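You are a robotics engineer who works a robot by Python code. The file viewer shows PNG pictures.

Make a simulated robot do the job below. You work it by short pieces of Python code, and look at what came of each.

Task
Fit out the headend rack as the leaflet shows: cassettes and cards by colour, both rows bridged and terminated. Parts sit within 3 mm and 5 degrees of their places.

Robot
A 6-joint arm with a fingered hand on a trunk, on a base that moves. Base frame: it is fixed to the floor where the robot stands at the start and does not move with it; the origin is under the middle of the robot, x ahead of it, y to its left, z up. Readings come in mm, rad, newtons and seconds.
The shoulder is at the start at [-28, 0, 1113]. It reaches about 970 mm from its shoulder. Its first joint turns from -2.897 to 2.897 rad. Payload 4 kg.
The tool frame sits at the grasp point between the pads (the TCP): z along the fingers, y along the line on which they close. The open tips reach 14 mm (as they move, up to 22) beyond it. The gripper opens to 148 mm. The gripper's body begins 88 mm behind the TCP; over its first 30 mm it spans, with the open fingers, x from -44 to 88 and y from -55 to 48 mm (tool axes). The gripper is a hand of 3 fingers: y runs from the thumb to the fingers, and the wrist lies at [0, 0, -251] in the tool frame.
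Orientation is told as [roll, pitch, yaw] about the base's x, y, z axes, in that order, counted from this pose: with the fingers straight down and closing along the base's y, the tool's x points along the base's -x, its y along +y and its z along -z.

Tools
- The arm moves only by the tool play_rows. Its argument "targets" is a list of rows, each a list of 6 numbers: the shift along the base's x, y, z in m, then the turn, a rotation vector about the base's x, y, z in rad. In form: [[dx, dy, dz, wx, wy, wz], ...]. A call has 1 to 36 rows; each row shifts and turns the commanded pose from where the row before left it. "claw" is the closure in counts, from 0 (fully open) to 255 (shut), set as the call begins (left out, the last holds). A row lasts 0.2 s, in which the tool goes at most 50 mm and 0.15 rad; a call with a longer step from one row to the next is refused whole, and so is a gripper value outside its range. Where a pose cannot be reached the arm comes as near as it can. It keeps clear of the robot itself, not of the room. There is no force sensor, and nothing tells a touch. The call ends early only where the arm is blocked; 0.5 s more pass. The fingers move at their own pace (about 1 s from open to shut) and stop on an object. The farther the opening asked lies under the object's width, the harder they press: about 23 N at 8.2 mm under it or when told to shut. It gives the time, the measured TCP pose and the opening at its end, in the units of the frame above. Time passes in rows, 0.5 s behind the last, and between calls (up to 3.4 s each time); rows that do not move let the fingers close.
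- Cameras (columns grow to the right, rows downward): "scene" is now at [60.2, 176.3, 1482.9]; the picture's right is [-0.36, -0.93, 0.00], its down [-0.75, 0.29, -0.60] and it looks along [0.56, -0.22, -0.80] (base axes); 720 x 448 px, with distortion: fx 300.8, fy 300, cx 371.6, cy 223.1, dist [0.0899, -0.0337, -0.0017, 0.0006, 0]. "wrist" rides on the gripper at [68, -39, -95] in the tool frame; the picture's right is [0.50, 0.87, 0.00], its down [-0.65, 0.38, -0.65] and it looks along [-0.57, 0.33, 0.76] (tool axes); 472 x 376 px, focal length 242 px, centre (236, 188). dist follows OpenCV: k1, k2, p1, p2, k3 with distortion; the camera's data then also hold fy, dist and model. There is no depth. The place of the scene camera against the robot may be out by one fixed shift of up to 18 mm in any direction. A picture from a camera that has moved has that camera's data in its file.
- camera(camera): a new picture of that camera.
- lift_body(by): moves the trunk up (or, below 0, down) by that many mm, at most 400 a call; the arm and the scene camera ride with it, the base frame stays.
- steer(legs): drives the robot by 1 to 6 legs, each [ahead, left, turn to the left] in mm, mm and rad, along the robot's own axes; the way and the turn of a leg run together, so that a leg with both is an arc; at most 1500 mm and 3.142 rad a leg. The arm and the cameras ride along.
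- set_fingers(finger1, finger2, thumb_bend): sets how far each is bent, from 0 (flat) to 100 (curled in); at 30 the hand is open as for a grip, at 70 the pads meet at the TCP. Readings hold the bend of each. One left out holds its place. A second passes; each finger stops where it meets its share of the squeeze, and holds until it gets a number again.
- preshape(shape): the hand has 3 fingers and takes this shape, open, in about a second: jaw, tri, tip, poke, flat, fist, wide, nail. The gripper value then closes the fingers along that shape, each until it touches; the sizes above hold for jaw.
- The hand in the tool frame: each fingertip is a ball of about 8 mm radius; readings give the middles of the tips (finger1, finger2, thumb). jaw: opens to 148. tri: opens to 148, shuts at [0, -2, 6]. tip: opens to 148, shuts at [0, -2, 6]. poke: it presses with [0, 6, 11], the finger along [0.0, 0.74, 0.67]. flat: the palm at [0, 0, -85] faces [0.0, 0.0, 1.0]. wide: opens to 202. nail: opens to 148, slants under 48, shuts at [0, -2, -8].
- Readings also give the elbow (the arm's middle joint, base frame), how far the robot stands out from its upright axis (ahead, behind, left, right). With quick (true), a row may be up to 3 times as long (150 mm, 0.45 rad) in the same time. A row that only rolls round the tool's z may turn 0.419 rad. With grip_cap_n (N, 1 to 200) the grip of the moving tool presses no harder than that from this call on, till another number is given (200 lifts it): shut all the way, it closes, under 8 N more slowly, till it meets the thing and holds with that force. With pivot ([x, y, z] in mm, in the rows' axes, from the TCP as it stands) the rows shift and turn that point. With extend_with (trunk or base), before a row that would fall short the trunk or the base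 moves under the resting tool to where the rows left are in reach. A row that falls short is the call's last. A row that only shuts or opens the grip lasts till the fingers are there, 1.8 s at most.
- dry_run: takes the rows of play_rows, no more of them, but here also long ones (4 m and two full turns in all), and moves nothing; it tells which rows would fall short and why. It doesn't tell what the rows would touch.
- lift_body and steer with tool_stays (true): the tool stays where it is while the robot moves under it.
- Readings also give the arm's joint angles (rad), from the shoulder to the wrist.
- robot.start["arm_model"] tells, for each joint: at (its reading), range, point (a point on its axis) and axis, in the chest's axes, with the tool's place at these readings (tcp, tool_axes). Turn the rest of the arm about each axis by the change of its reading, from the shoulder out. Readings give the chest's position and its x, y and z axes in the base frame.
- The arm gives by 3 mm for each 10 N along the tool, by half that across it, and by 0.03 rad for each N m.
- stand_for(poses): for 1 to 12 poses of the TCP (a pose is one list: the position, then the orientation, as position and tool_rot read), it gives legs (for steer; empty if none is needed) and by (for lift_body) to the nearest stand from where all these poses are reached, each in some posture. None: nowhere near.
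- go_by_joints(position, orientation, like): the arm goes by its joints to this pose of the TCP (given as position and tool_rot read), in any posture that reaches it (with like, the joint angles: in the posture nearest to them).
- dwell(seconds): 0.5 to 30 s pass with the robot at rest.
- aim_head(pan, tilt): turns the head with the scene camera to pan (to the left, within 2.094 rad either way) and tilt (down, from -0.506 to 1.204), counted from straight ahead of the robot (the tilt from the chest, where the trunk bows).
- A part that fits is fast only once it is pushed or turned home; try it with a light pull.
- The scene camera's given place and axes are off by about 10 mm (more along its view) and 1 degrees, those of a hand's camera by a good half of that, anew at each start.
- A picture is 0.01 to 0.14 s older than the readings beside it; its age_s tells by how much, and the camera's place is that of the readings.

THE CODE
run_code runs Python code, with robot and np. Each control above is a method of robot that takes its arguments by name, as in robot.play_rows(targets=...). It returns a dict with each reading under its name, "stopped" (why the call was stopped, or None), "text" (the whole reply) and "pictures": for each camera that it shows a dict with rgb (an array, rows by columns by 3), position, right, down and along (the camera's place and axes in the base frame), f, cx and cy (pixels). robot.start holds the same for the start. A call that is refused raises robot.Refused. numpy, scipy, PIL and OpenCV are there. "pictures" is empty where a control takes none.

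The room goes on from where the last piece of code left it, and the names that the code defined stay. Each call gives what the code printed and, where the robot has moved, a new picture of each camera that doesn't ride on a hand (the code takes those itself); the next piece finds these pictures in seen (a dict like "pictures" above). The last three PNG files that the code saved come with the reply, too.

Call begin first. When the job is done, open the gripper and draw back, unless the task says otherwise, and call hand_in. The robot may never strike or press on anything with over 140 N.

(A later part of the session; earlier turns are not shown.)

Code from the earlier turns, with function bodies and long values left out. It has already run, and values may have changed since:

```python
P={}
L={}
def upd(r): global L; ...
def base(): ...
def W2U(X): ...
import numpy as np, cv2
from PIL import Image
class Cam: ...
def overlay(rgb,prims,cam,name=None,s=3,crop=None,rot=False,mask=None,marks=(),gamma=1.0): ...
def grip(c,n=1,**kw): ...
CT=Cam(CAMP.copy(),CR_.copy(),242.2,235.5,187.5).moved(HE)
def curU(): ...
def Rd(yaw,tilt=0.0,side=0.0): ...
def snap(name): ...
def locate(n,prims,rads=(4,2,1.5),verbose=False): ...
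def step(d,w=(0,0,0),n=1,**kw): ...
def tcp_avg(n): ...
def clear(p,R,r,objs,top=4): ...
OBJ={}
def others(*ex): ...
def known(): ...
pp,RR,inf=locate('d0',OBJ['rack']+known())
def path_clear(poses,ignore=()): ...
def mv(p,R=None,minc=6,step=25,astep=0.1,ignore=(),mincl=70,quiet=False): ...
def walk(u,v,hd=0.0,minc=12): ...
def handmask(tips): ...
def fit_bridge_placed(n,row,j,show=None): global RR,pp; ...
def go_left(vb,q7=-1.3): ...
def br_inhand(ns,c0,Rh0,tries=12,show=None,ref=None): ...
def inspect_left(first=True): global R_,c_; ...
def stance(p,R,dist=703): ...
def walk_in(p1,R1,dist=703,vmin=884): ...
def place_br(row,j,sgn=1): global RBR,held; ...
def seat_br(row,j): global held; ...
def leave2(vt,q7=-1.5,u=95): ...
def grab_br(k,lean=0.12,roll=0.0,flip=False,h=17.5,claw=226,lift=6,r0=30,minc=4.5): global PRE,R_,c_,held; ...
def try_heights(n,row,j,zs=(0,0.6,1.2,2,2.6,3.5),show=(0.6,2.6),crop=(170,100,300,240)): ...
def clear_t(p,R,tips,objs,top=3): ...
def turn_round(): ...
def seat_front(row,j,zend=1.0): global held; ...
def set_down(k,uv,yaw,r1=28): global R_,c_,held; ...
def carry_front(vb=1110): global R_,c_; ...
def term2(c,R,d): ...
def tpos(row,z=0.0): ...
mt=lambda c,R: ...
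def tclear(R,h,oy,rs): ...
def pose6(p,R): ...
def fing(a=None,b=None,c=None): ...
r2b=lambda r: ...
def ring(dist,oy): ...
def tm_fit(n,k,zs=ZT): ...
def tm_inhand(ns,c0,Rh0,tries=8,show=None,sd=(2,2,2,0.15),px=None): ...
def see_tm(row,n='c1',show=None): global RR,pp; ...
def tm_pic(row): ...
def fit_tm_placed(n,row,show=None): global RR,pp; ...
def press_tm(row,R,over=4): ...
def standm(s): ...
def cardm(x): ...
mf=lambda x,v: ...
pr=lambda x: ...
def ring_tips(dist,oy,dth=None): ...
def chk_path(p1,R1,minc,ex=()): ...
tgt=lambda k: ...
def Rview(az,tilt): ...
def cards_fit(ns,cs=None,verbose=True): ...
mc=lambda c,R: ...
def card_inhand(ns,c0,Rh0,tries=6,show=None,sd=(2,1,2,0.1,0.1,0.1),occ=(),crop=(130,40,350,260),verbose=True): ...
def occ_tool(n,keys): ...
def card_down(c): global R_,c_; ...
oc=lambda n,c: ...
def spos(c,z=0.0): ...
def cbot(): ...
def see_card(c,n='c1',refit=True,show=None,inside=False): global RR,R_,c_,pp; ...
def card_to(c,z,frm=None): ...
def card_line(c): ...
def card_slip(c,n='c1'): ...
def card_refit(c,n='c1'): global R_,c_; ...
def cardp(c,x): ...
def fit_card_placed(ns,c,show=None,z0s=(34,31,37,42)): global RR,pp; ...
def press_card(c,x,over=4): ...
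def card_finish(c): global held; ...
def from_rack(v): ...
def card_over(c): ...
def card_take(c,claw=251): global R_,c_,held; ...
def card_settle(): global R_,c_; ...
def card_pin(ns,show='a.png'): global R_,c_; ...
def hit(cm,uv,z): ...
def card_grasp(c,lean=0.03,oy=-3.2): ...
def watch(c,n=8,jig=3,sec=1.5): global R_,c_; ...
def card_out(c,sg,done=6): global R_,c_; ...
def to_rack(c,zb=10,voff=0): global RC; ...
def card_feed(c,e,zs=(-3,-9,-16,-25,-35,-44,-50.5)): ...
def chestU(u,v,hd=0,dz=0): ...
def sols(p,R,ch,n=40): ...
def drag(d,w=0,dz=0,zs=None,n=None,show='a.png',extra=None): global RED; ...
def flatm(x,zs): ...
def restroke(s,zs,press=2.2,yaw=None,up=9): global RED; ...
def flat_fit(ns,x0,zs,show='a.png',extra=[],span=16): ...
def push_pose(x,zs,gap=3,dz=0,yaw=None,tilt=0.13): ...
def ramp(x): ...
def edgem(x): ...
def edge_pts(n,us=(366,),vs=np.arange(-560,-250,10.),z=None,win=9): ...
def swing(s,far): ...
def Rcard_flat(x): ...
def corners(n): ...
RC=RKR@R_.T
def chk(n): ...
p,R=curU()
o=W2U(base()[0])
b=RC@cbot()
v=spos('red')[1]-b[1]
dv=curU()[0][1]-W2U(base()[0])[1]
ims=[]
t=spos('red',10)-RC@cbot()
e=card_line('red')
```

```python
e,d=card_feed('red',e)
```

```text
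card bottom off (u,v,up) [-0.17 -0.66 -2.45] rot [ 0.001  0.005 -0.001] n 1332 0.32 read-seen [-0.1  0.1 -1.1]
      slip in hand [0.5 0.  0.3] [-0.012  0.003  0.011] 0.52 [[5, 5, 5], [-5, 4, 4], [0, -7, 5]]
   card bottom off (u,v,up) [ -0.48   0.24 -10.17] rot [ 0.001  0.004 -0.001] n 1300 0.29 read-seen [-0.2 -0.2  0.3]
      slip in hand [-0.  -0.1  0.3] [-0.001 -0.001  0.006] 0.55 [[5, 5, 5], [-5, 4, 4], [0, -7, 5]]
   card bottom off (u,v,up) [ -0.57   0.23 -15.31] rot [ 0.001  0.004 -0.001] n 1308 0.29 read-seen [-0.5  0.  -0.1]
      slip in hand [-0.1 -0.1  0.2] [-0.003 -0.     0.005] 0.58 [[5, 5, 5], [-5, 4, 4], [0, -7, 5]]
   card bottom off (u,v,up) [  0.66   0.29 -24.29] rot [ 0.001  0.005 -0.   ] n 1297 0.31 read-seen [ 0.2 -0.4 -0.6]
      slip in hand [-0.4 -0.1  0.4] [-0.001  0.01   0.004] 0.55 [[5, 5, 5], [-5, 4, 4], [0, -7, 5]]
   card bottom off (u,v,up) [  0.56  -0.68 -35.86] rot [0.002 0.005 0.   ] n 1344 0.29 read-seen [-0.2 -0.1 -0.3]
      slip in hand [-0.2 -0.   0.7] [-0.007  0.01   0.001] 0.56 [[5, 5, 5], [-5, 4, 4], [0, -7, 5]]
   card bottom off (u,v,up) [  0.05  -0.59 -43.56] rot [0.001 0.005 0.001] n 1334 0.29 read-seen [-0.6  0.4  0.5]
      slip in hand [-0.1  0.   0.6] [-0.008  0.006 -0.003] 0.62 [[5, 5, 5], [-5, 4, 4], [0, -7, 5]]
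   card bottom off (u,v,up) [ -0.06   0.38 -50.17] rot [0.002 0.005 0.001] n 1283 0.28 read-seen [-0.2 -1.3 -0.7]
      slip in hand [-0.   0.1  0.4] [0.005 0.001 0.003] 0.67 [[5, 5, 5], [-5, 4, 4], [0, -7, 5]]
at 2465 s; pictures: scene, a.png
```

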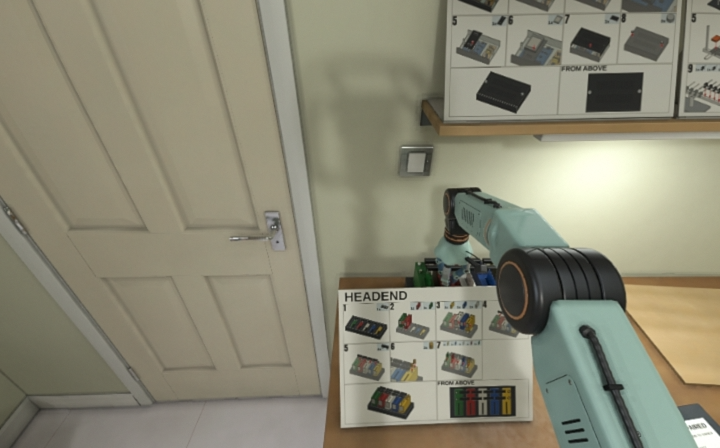

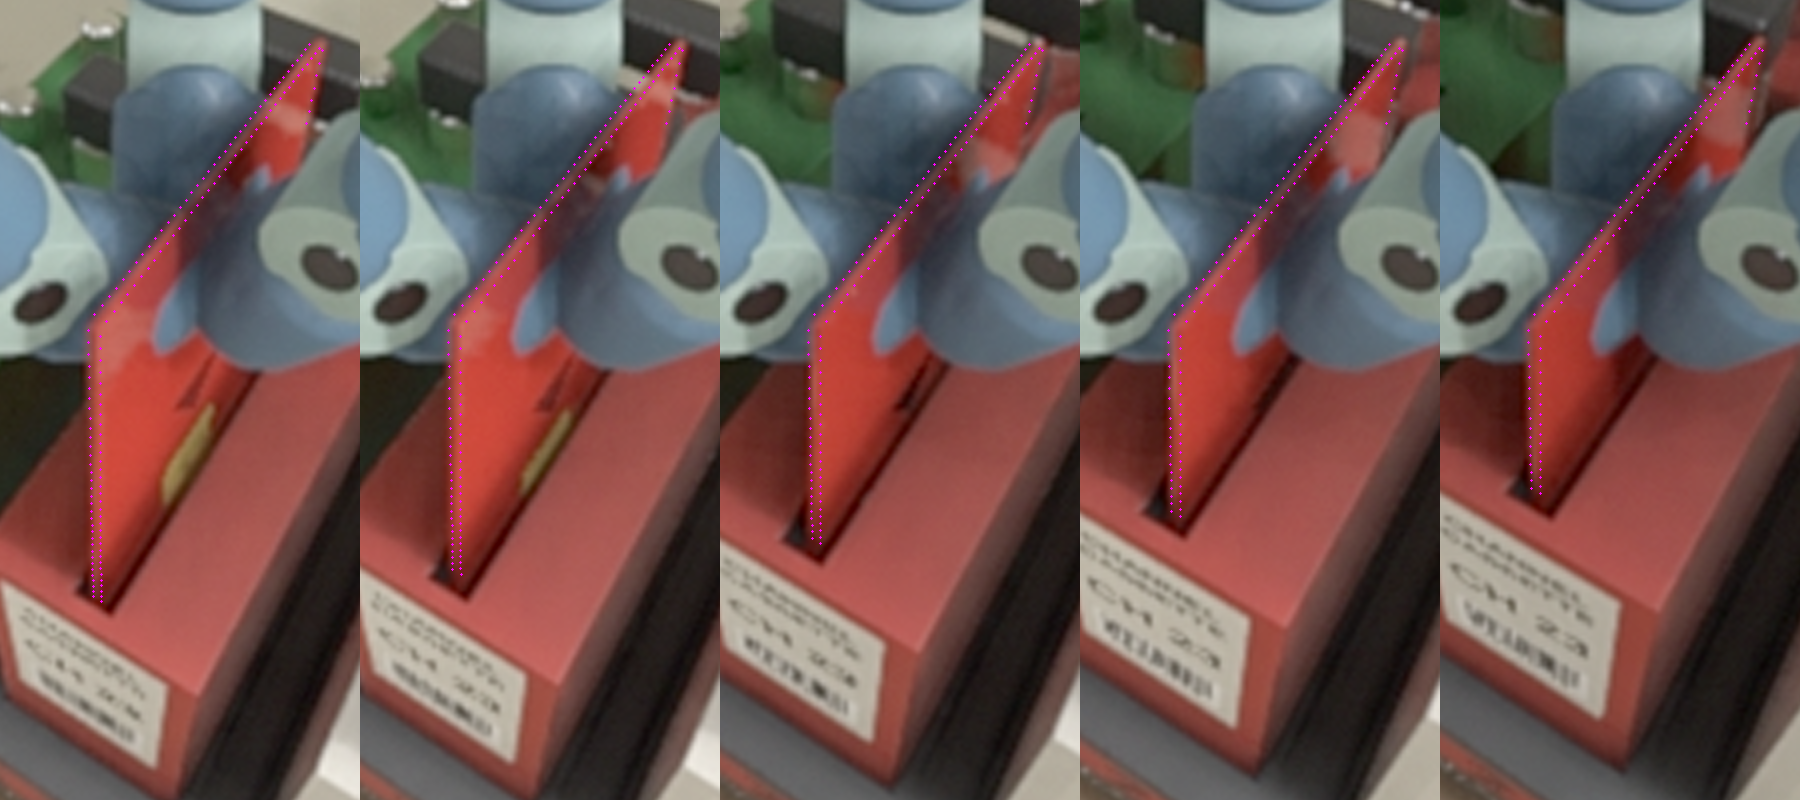

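```python
print(clear(pp+[0,0,-1],RR,21,others('card_red'),3),clear(pp+[0,0,29],RR,45,others('card_red'),3))
step([0,0,-1.2],n=2); e,w=see_card('red',refit=False); card_finish('red')
```

```text
[(8.5, 'br3', 'f20'), (9.0, 'red', 'f10'), (14.8, 'card_white', 'th1')] [(13.2, 'card_white', 'th0'), (15.0, 'br3', 'f20'), (28.0, 'card_green', 'f20')]
   card bottom off (u,v,up) [ -0.08  -0.32 -50.3 ] rot [0.001 0.004 0.001] n 1291 0.3 read-seen [ 0.   0.4 -0.3]
   card red top [ 0.38 -1.   34.06] rot [ 0.016  0.    -0.002] score 0.54
pressed: off aim [0.6 0.1 3.6] [[5, 3, 6], [-5, 3, 6], [0, -5, 5]]
   card red top [ 0.11 -1.17 34.26] rot [0.019 0.    0.   ] score 0.58
at 2477 s; pictures: scene, a.png, b.png, c.png
```

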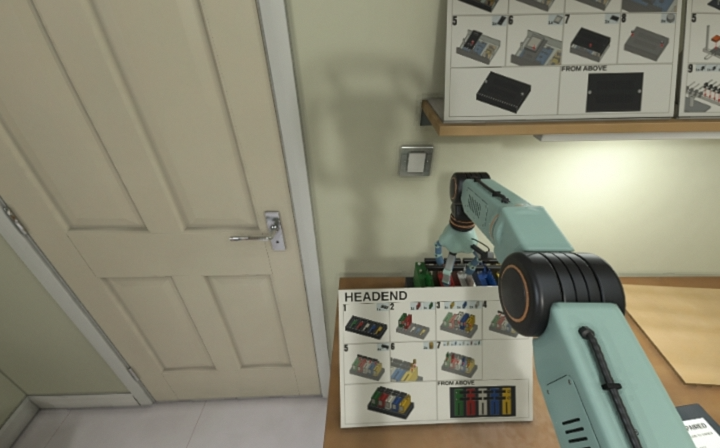

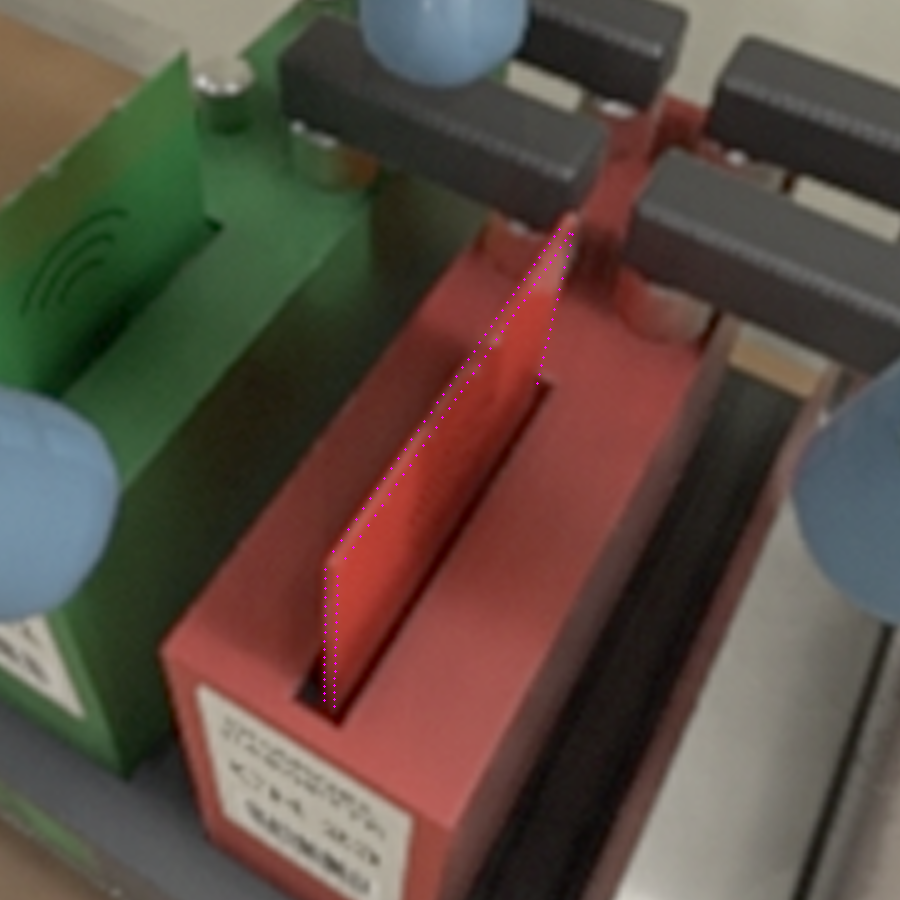

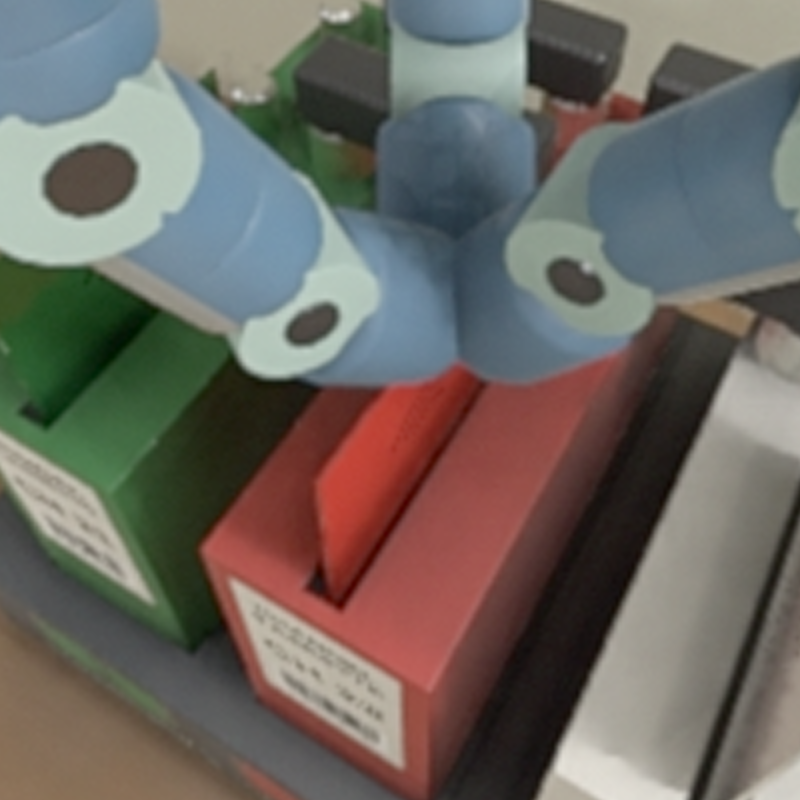

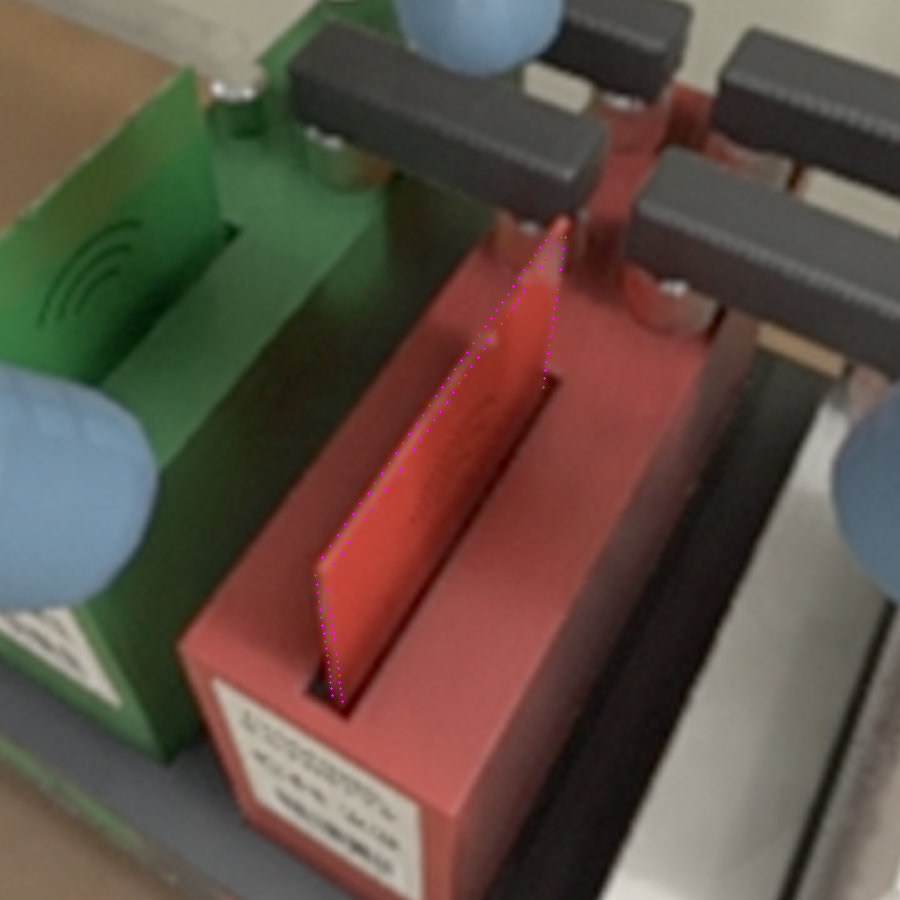

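```python
p=curU()[0]; mv([p[0]-3,p[1],1020],Rd(0,0.03),mincl=64); snap('z0')
for i,v in enumerate((230,140,50)):
    walk(106,v,minc=10); snap('z%d'%(i+1))
ims=[overlay(P['z%d'%i]['rgb'],[],CT,None,s=2,rot=True,gamma=0.75) for i in range(4)]
Image.fromarray(np.vstack([np.hstack(ims[:2]),np.hstack(ims[2:])])).save('a.png')
ims=[]
for i in range(4):
    n='z%d'%i; a,Ra,inf=locate(n,OBJ['rack']+known(),rads=(3,2,1.5)); print(n,inf['n'],round(inf['med'],2),(tcp_avg(n)[0]-a).round(1))
    ims.append(overlay(P[n]['rgb'],known(),Cam(a+Ra@CT.o,Ra@CT.R,CT.f,CT.cx,CT.cy),None,mask=handmask(P[n]['tips']),s=2,rot=True,gamma=0.75))
Image.fromarray(np.vstack([np.hstack(ims[:2]),np.hstack(ims[2:])])).save('b.png')
```

```text
mv [ 798.  312. 1020.] q [ 0.01  0.99  0.    0.72  0.    1.32 -1.58] shelf 94 clear (20.6, 'card_white', 'th0', np.int64(0))
walk (106, 230, 0.0) clear (29.5, 'card_white', 'th0', np.int64(2)) base now [107.9 228.9   0. ] -0.001
walk (106, 140, 0.0) clear (31.5, 'card_yellow', 'th0', np.int64(9)) base now [103.3 140.    0. ] 0.0
walk (106, 50, 0.0) clear (33.4, 'card_yellow', 'f20', np.int64(4)) base now [105.   53.9   0. ] 0.005
z0 1575 0.33 [-0.4 -0.7 -0.5]
z1 1839 0.32 [-0.1 -0.6 -0.3]
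z2 1473 0.31 [0.3 0.1 0.2]
z3 785 0.25 [-0.4 -0.3 -0.4]
at 2483 s; pictures: scene, a.png, b.png
```

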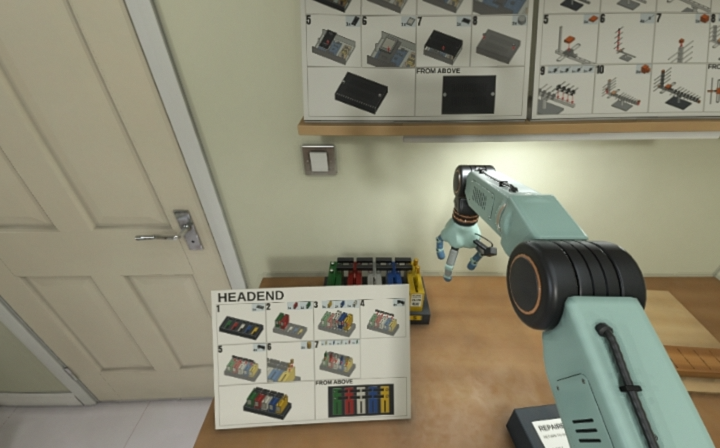

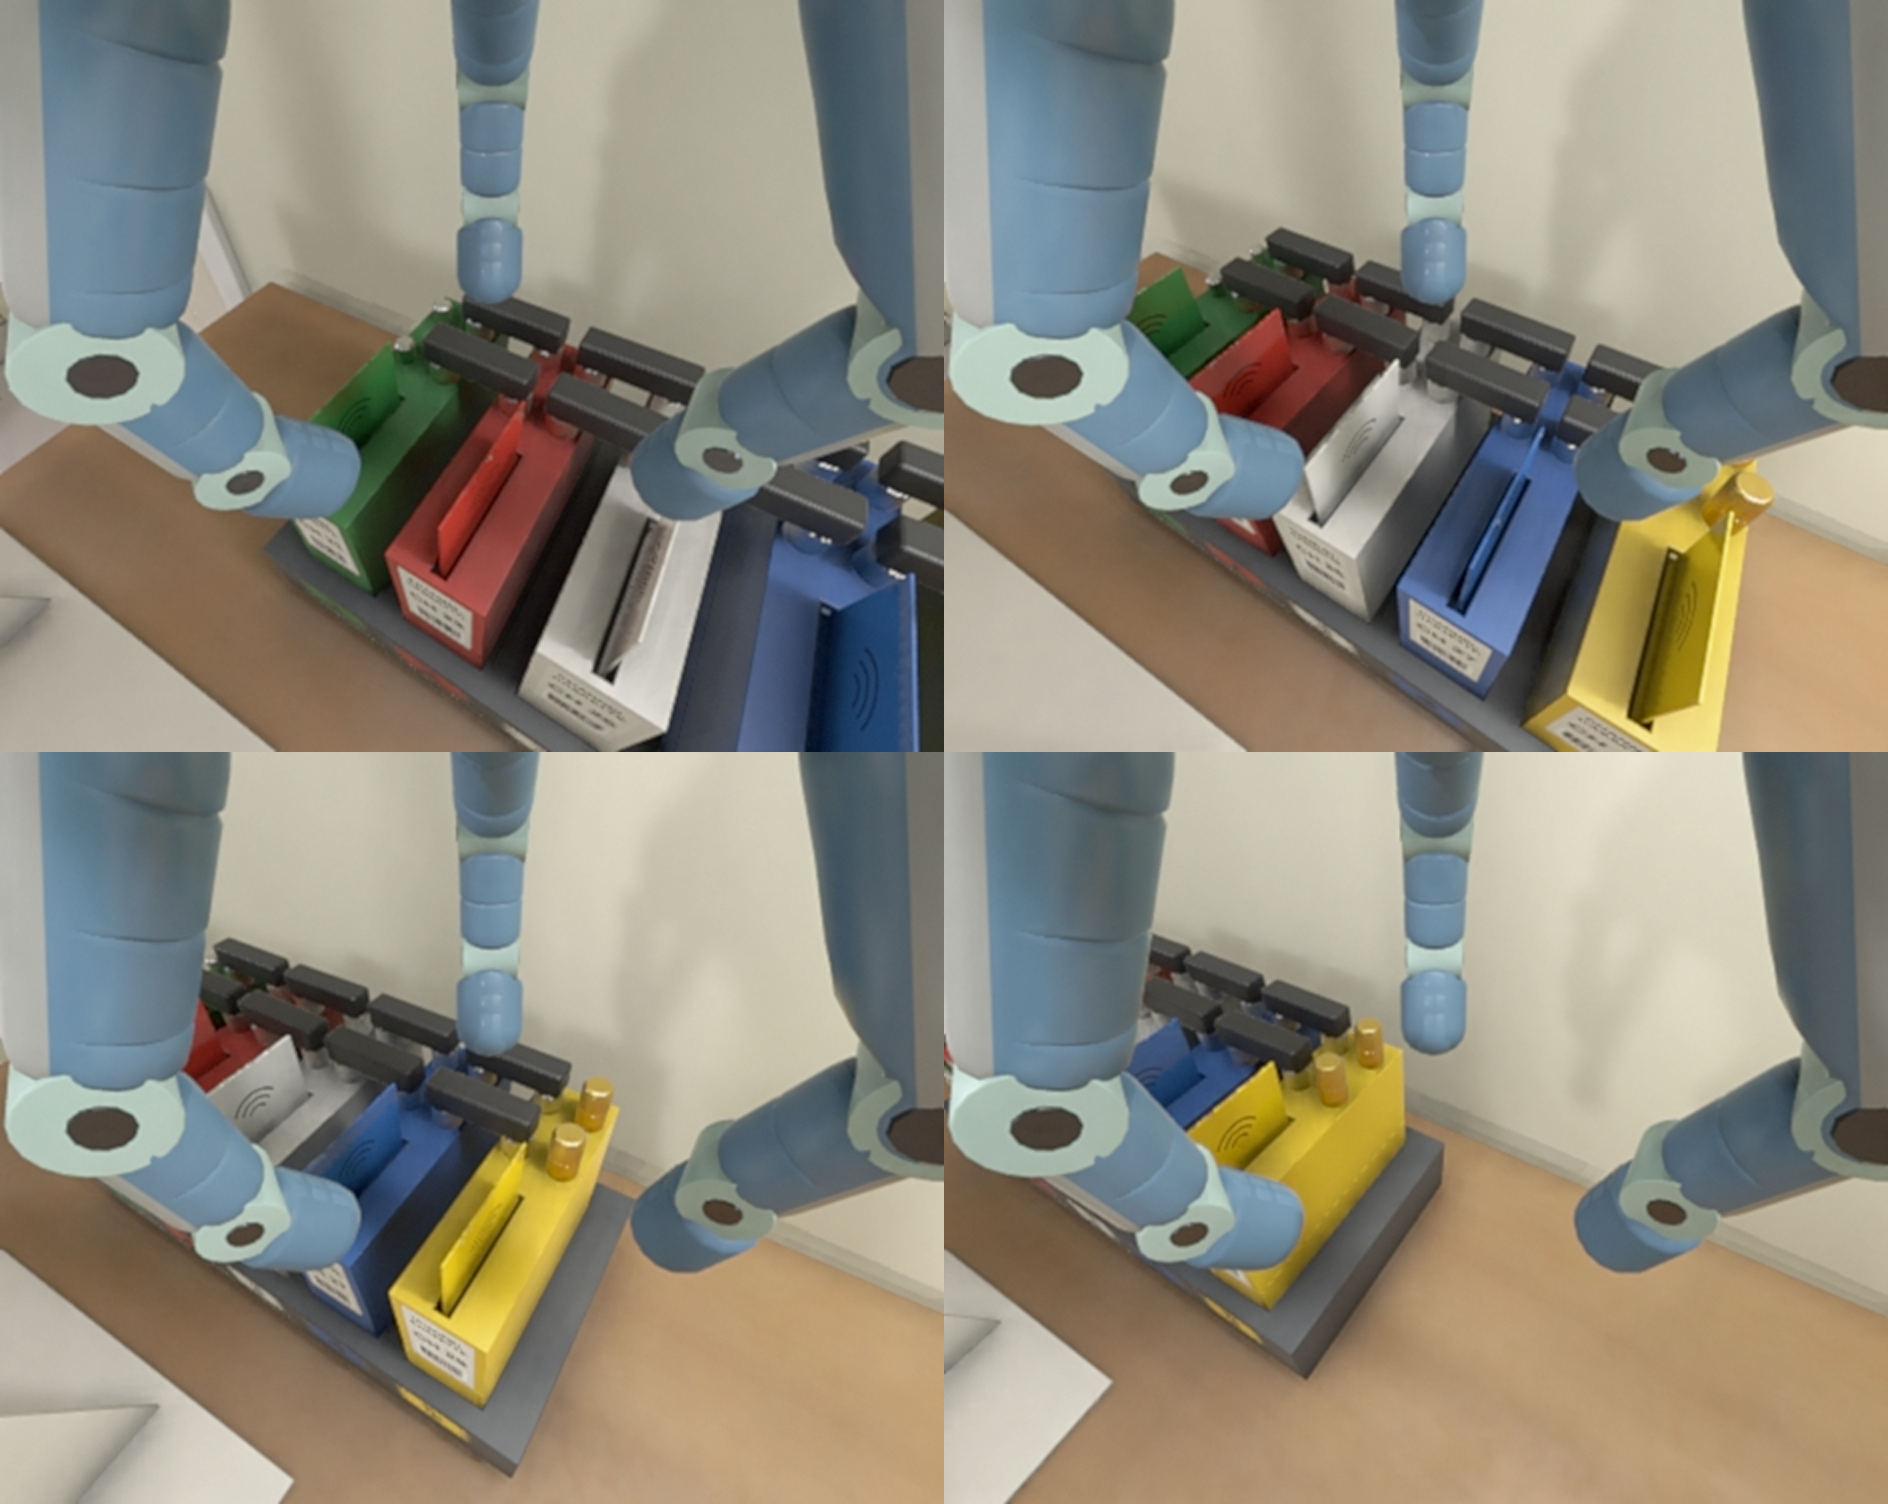

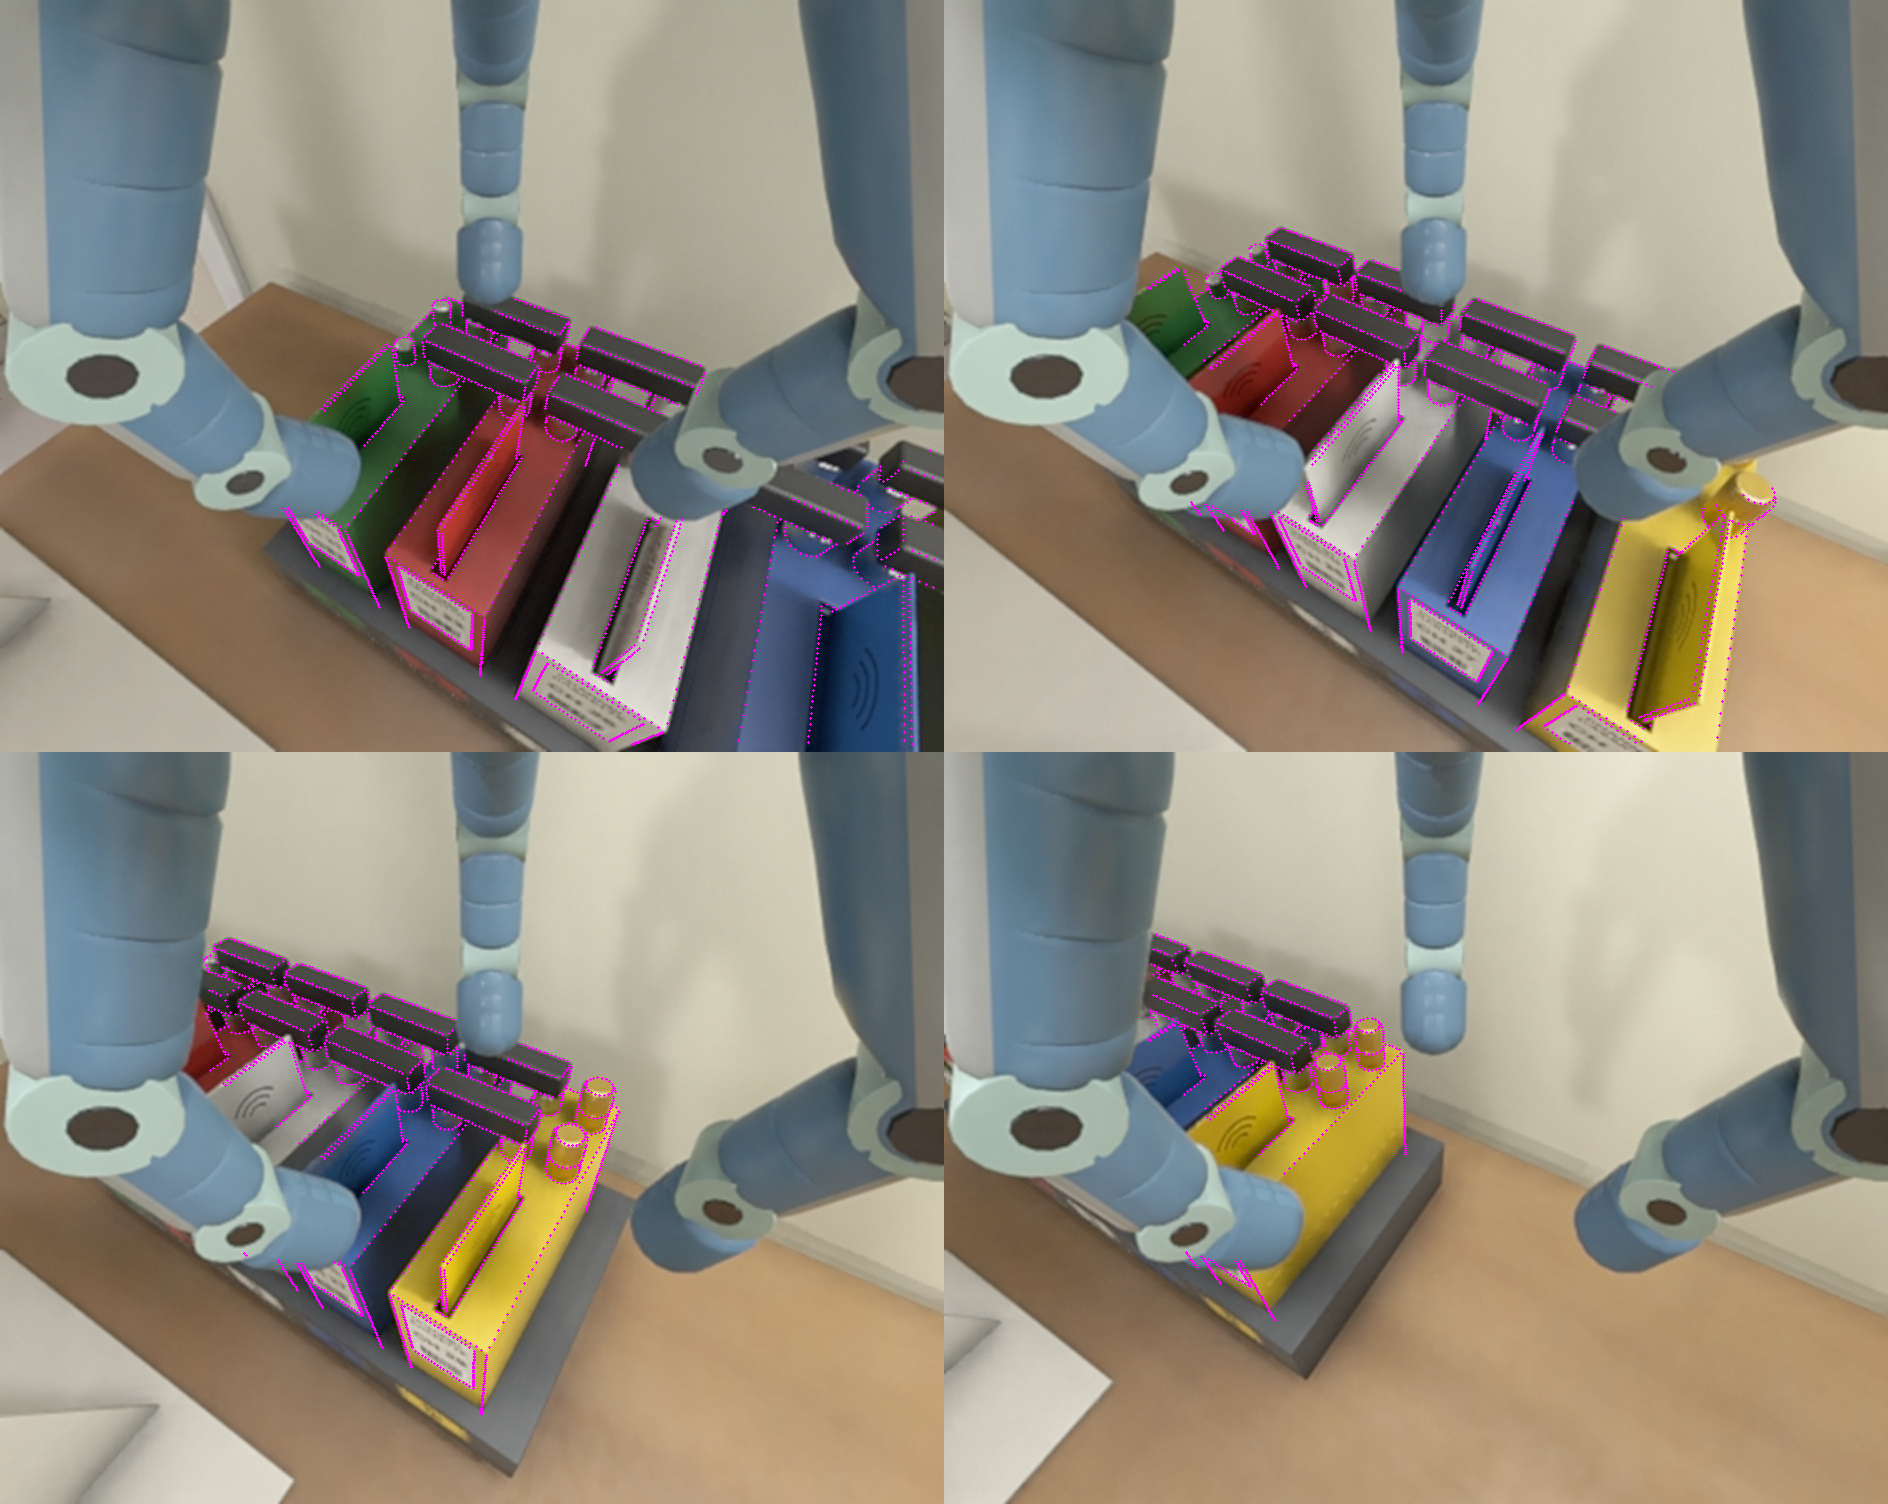

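```python
walk(100,-90,minc=10); o=W2U(base()[0]); mv([o[0]+560,o[1]-120,1040],Rd(0,0.03)); grip(0,3,grip_cap_n=200); walk(40,-90)
mv([470,-330,1060],Rd(0)); upd(robot.aim_head(pan=0.45,tilt=0.65)); r=robot.camera(camera='scene'); im=r['pictures']['scene']['rgb']
Image.fromarray(im[60:400,130:560]).resize((1720,1360),Image.LANCZOS).save('a.png'); print(L['width'],curU()[0])
print([k for k in P.keys()][:60])
```

```text
walk (100, -90, 0.0) clear (73.0, 'tm0', 'f20', np.int64(0)) base now [104.  -93.1   0. ] 0.002
mv [ 664. -213. 1040.] q [ 0.21  0.59  0.    1.44  0.03  1.01 -1.8 ] shelf 76 clear (112.4, 'wall', 'f21', np.int64(0))
walk (40, -90, 0.0) clear (121.0, 'printer', 'f10', np.int64(23)) base now [ 36.2 -85.9   0. ] -0.006
mv [ 470 -330 1060] q [ 0.51  0.4   0.    1.72  0.05  0.95 -2.11] shelf 196 clear (125.0, 'printer', 'f10', np.int64(0))
147.9 [ 470.914 -331.769 1059.8  ]
['l', 'll', 'rr', 'w1', 'lf0', 'lf1', 'lg0', 'lg1', 'lg2', 'lh0', 'lh1', 'lh2', 'w2', 'w3', 't0', 't1', 't2', 't3', 't4', 't5', 't6', 't7', 'b0', 'b1', 'b2', 'r0', 'r1', 'r2', 'hjaw210', 'hjaw255', 'htip210', 'htip255', 'hnail210', 'hnail255', 'g0', 'tmp', 'g1', 'g2', 'g3', 'g4', 'g5', 'g6', 'g7', 'legs', 'legs1', 'legs2', 'c0', 'c1', 'd0', 'y0', 'y1', 'k0', 'e0', 'q0', 'q1', 'q2', 'q3', 'q4', 'q5', 'q6']
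at 2493 s; pictures: scene, a.png
```

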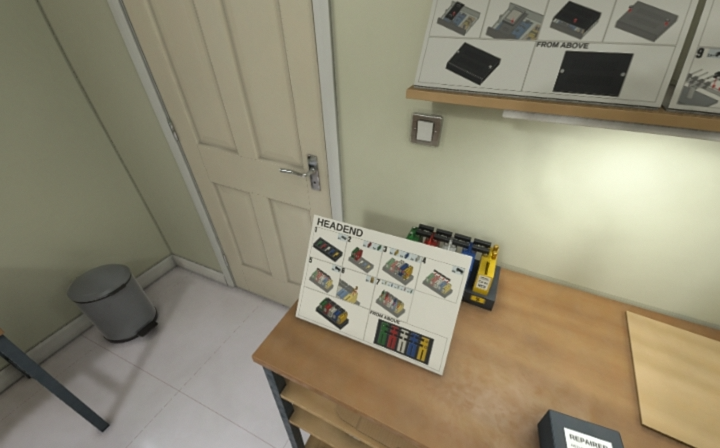

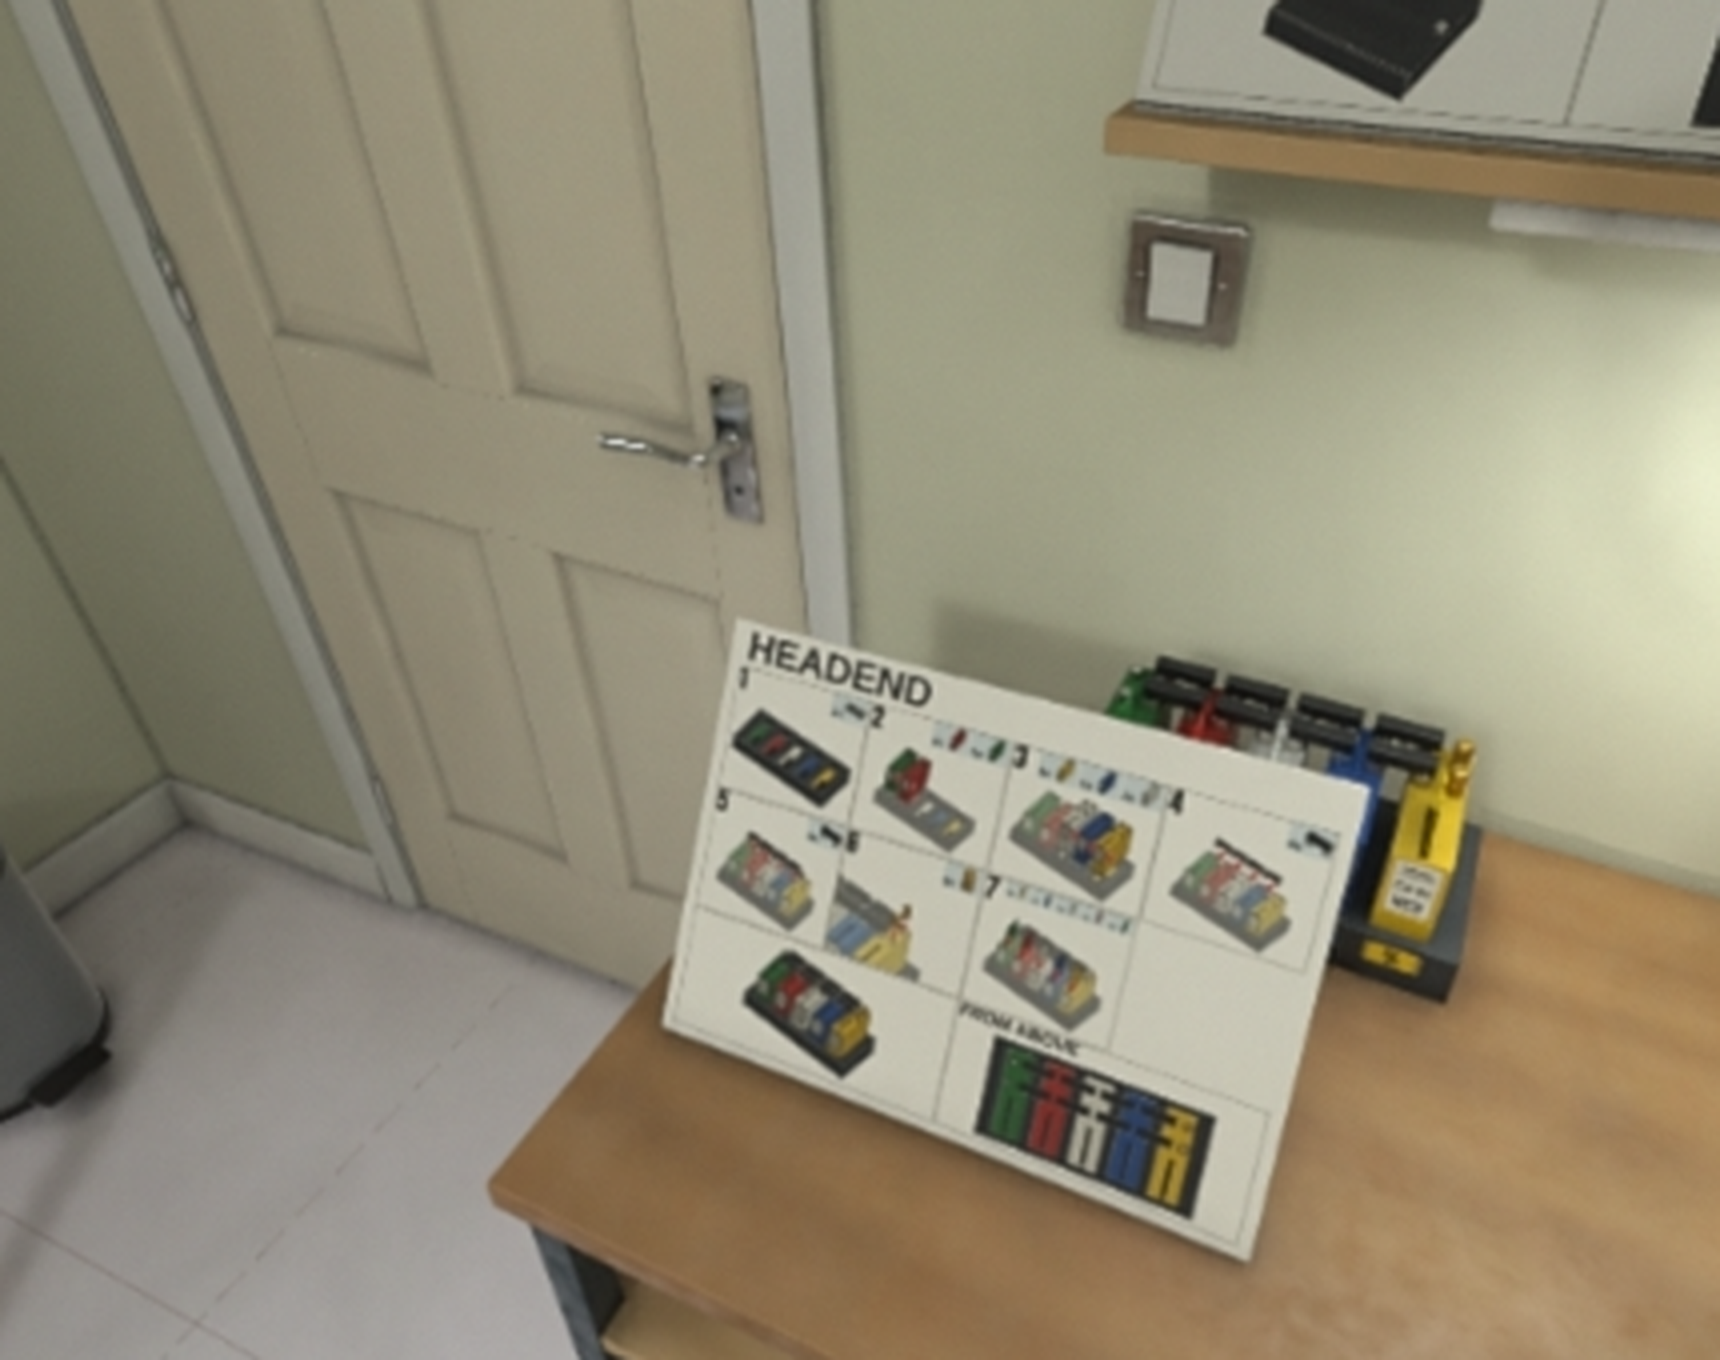

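```python
for row in (0,1):
    for j in range(4):
        n=['z0','z1','z2','z2'][j] if (row,j)!=(0,1) else 'z1'
        try: fit_bridge_placed(n,row,j)
        except Exception as ex: print(row,j,'ERR',ex)
    try: fit_tm_placed('z2',row)
    except Exception as ex: print('tm',row,'ERR',ex)
for c,ns in (('green',['z0','z1']),('red',['z0','z1']),('white',['z0','z1','z2']),('blue',['z0','z1','z2']),('yellow',['z1','z2','z3'])):
    fit_card_placed(ns,c,z0s=(34,37))
upd(robot.aim_head(pan=0.0,tilt=0.75)); upd(robot.dwell(seconds=1))
```

```text
placed (0, 0) [-0.    0.01  0.76] [ 0.002  0.005 -0.002] score 0.72
   placed (0, 1) [0.03 0.02 0.6 ] [ 0.001 -0.011  0.002] score 0.71
   placed (0, 2) [-0.    0.01  0.75] [ 0.003  0.003 -0.   ] score 0.77
   placed (0, 3) [-0.02  0.    0.73] [ 0.003  0.002 -0.002] score 0.75
   terminator 0 [-0.03  0.23  0.84] [-0.008 -0.011] score 0.78
   placed (1, 0) [0.03 0.02 0.84] [ 0.006  0.012 -0.001] score 0.6
   placed (1, 1) [0.01 0.01 0.68] [ 0.004  0.006 -0.001] score 0.63
   placed (1, 2) [-0.    0.    0.96] [0.001 0.009 0.003] score 0.57
   placed (1, 3) [ 0.01 -0.    0.67] [ 0.005 -0.002  0.003] score 0.52
   terminator 1 [-0.03  0.16  1.44] [-0.003 -0.015] score 0.8
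   card green top [ 0.24 -0.26 34.8 ] rot [ 0.004 -0.    -0.003] score 0.63
   card red top [ 0.44 -0.64 36.74] rot [ 0.011  0.    -0.004] score 0.57
   card white top [ 0.23 -1.2  37.23] rot [ 0.017  0.001 -0.004] score 0.59
   card blue top [-0.45 -1.36 35.84] rot [0.022 0.001 0.003] score 0.7
   card yellow top [-0.57 -1.56 35.92] rot [0.023 0.001 0.006] score 0.64
at 2496 s; pictures: scene
```

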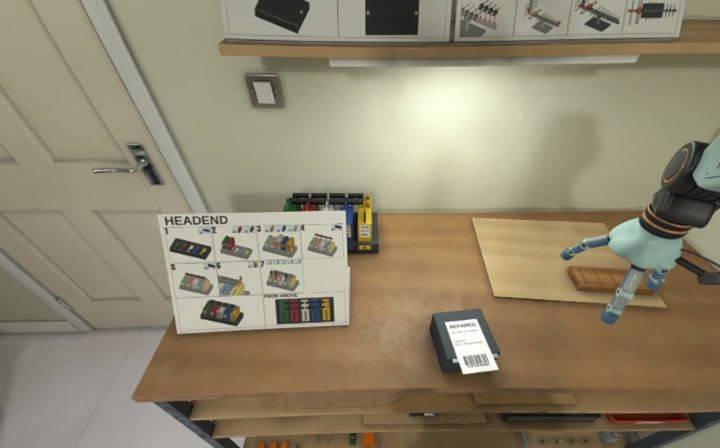

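```python
ims=[]
for c,n in (('green','z1'),('red','z1'),('white','z2'),('blue','z3'),('yellow','z3'),('green','z0'),('white','z1'),('blue','z2'),('yellow','z1'),('blue','z0')):
    a,Ra,inf=locate(n,OBJ['rack']+known(),rads=(3,2,1.5)); cm=Cam(a+Ra@CT.o,Ra@CT.R,CT.f,CT.cx,CT.cy)
    m=cardp(c,np.array([0,-0.5,34.4,0.008,0,0.])); x,y=cm.proj(np.array([spos(c,22)+[12,0,0]]))[0].astype(int); x,y=471-x,375-y
    im=overlay(P[n]['rgb'],m+[(k,cc,R,h,False) for k,cc,R,h,u in OBJ[c] if k=='box'],cm,None,mask=handmask(P[n]['tips']),s=5,rot=True,gamma=0.7)
    im=np.pad(np.array(im),((200,200),(200,200),(0,0))); ims.append(im[y*5+10:y*5+390,x*5+10:x*5+390])
Image.fromarray(np.vstack([np.hstack(ims[:5]),np.hstack(ims[5:])])).save('a.png')
```

```text
at 2496 s; pictures: a.png
```

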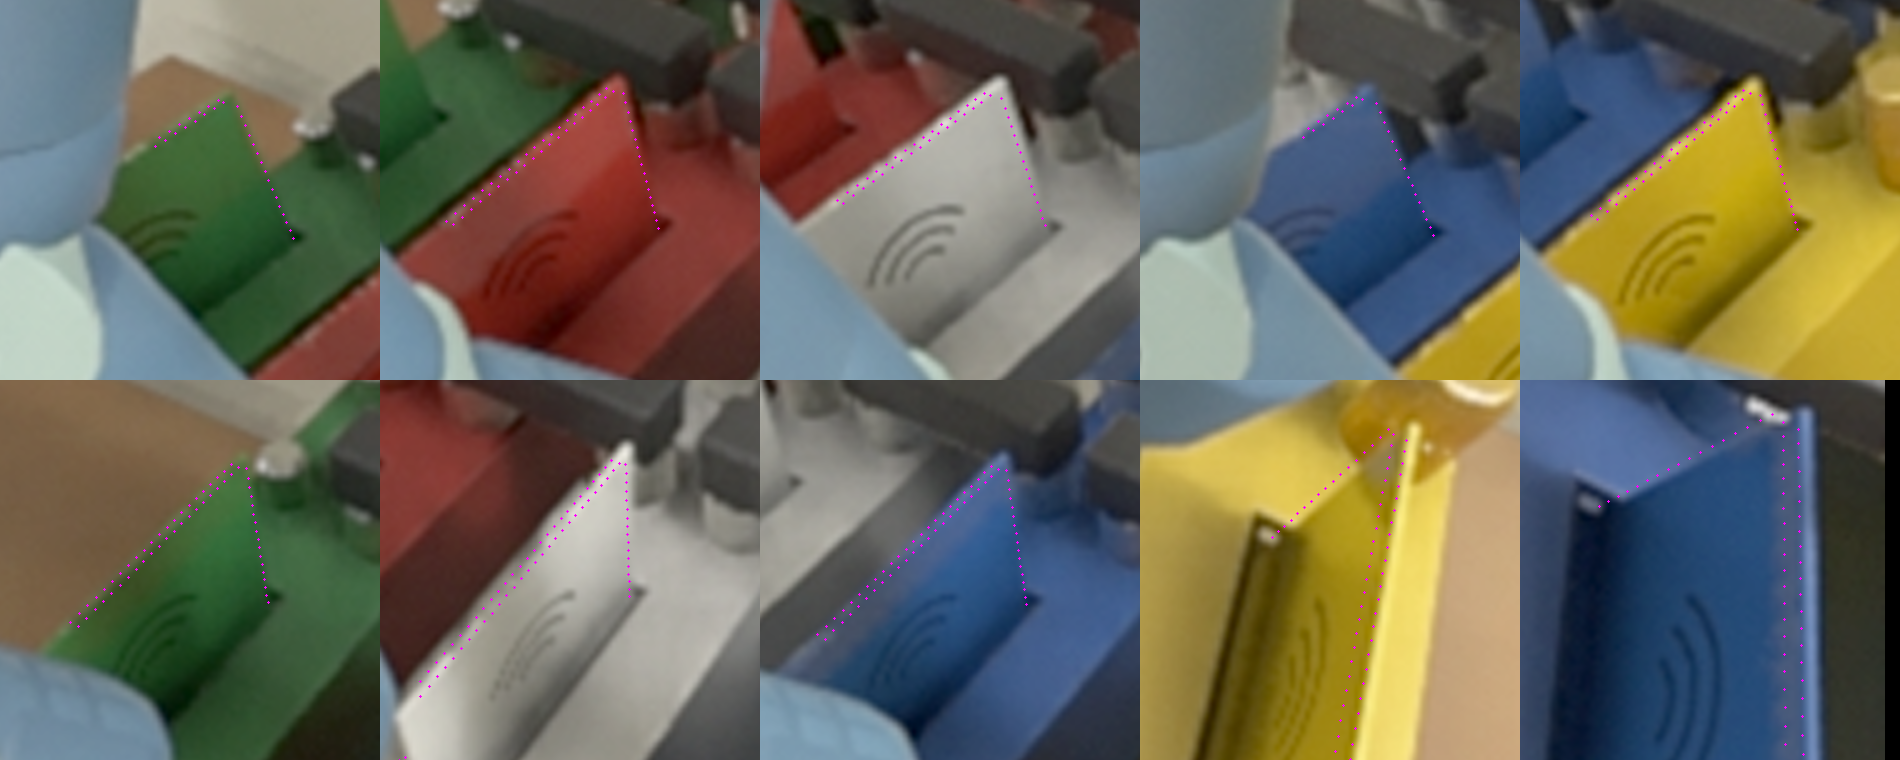

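Request:
hand_in()

```text
Handed in.
```

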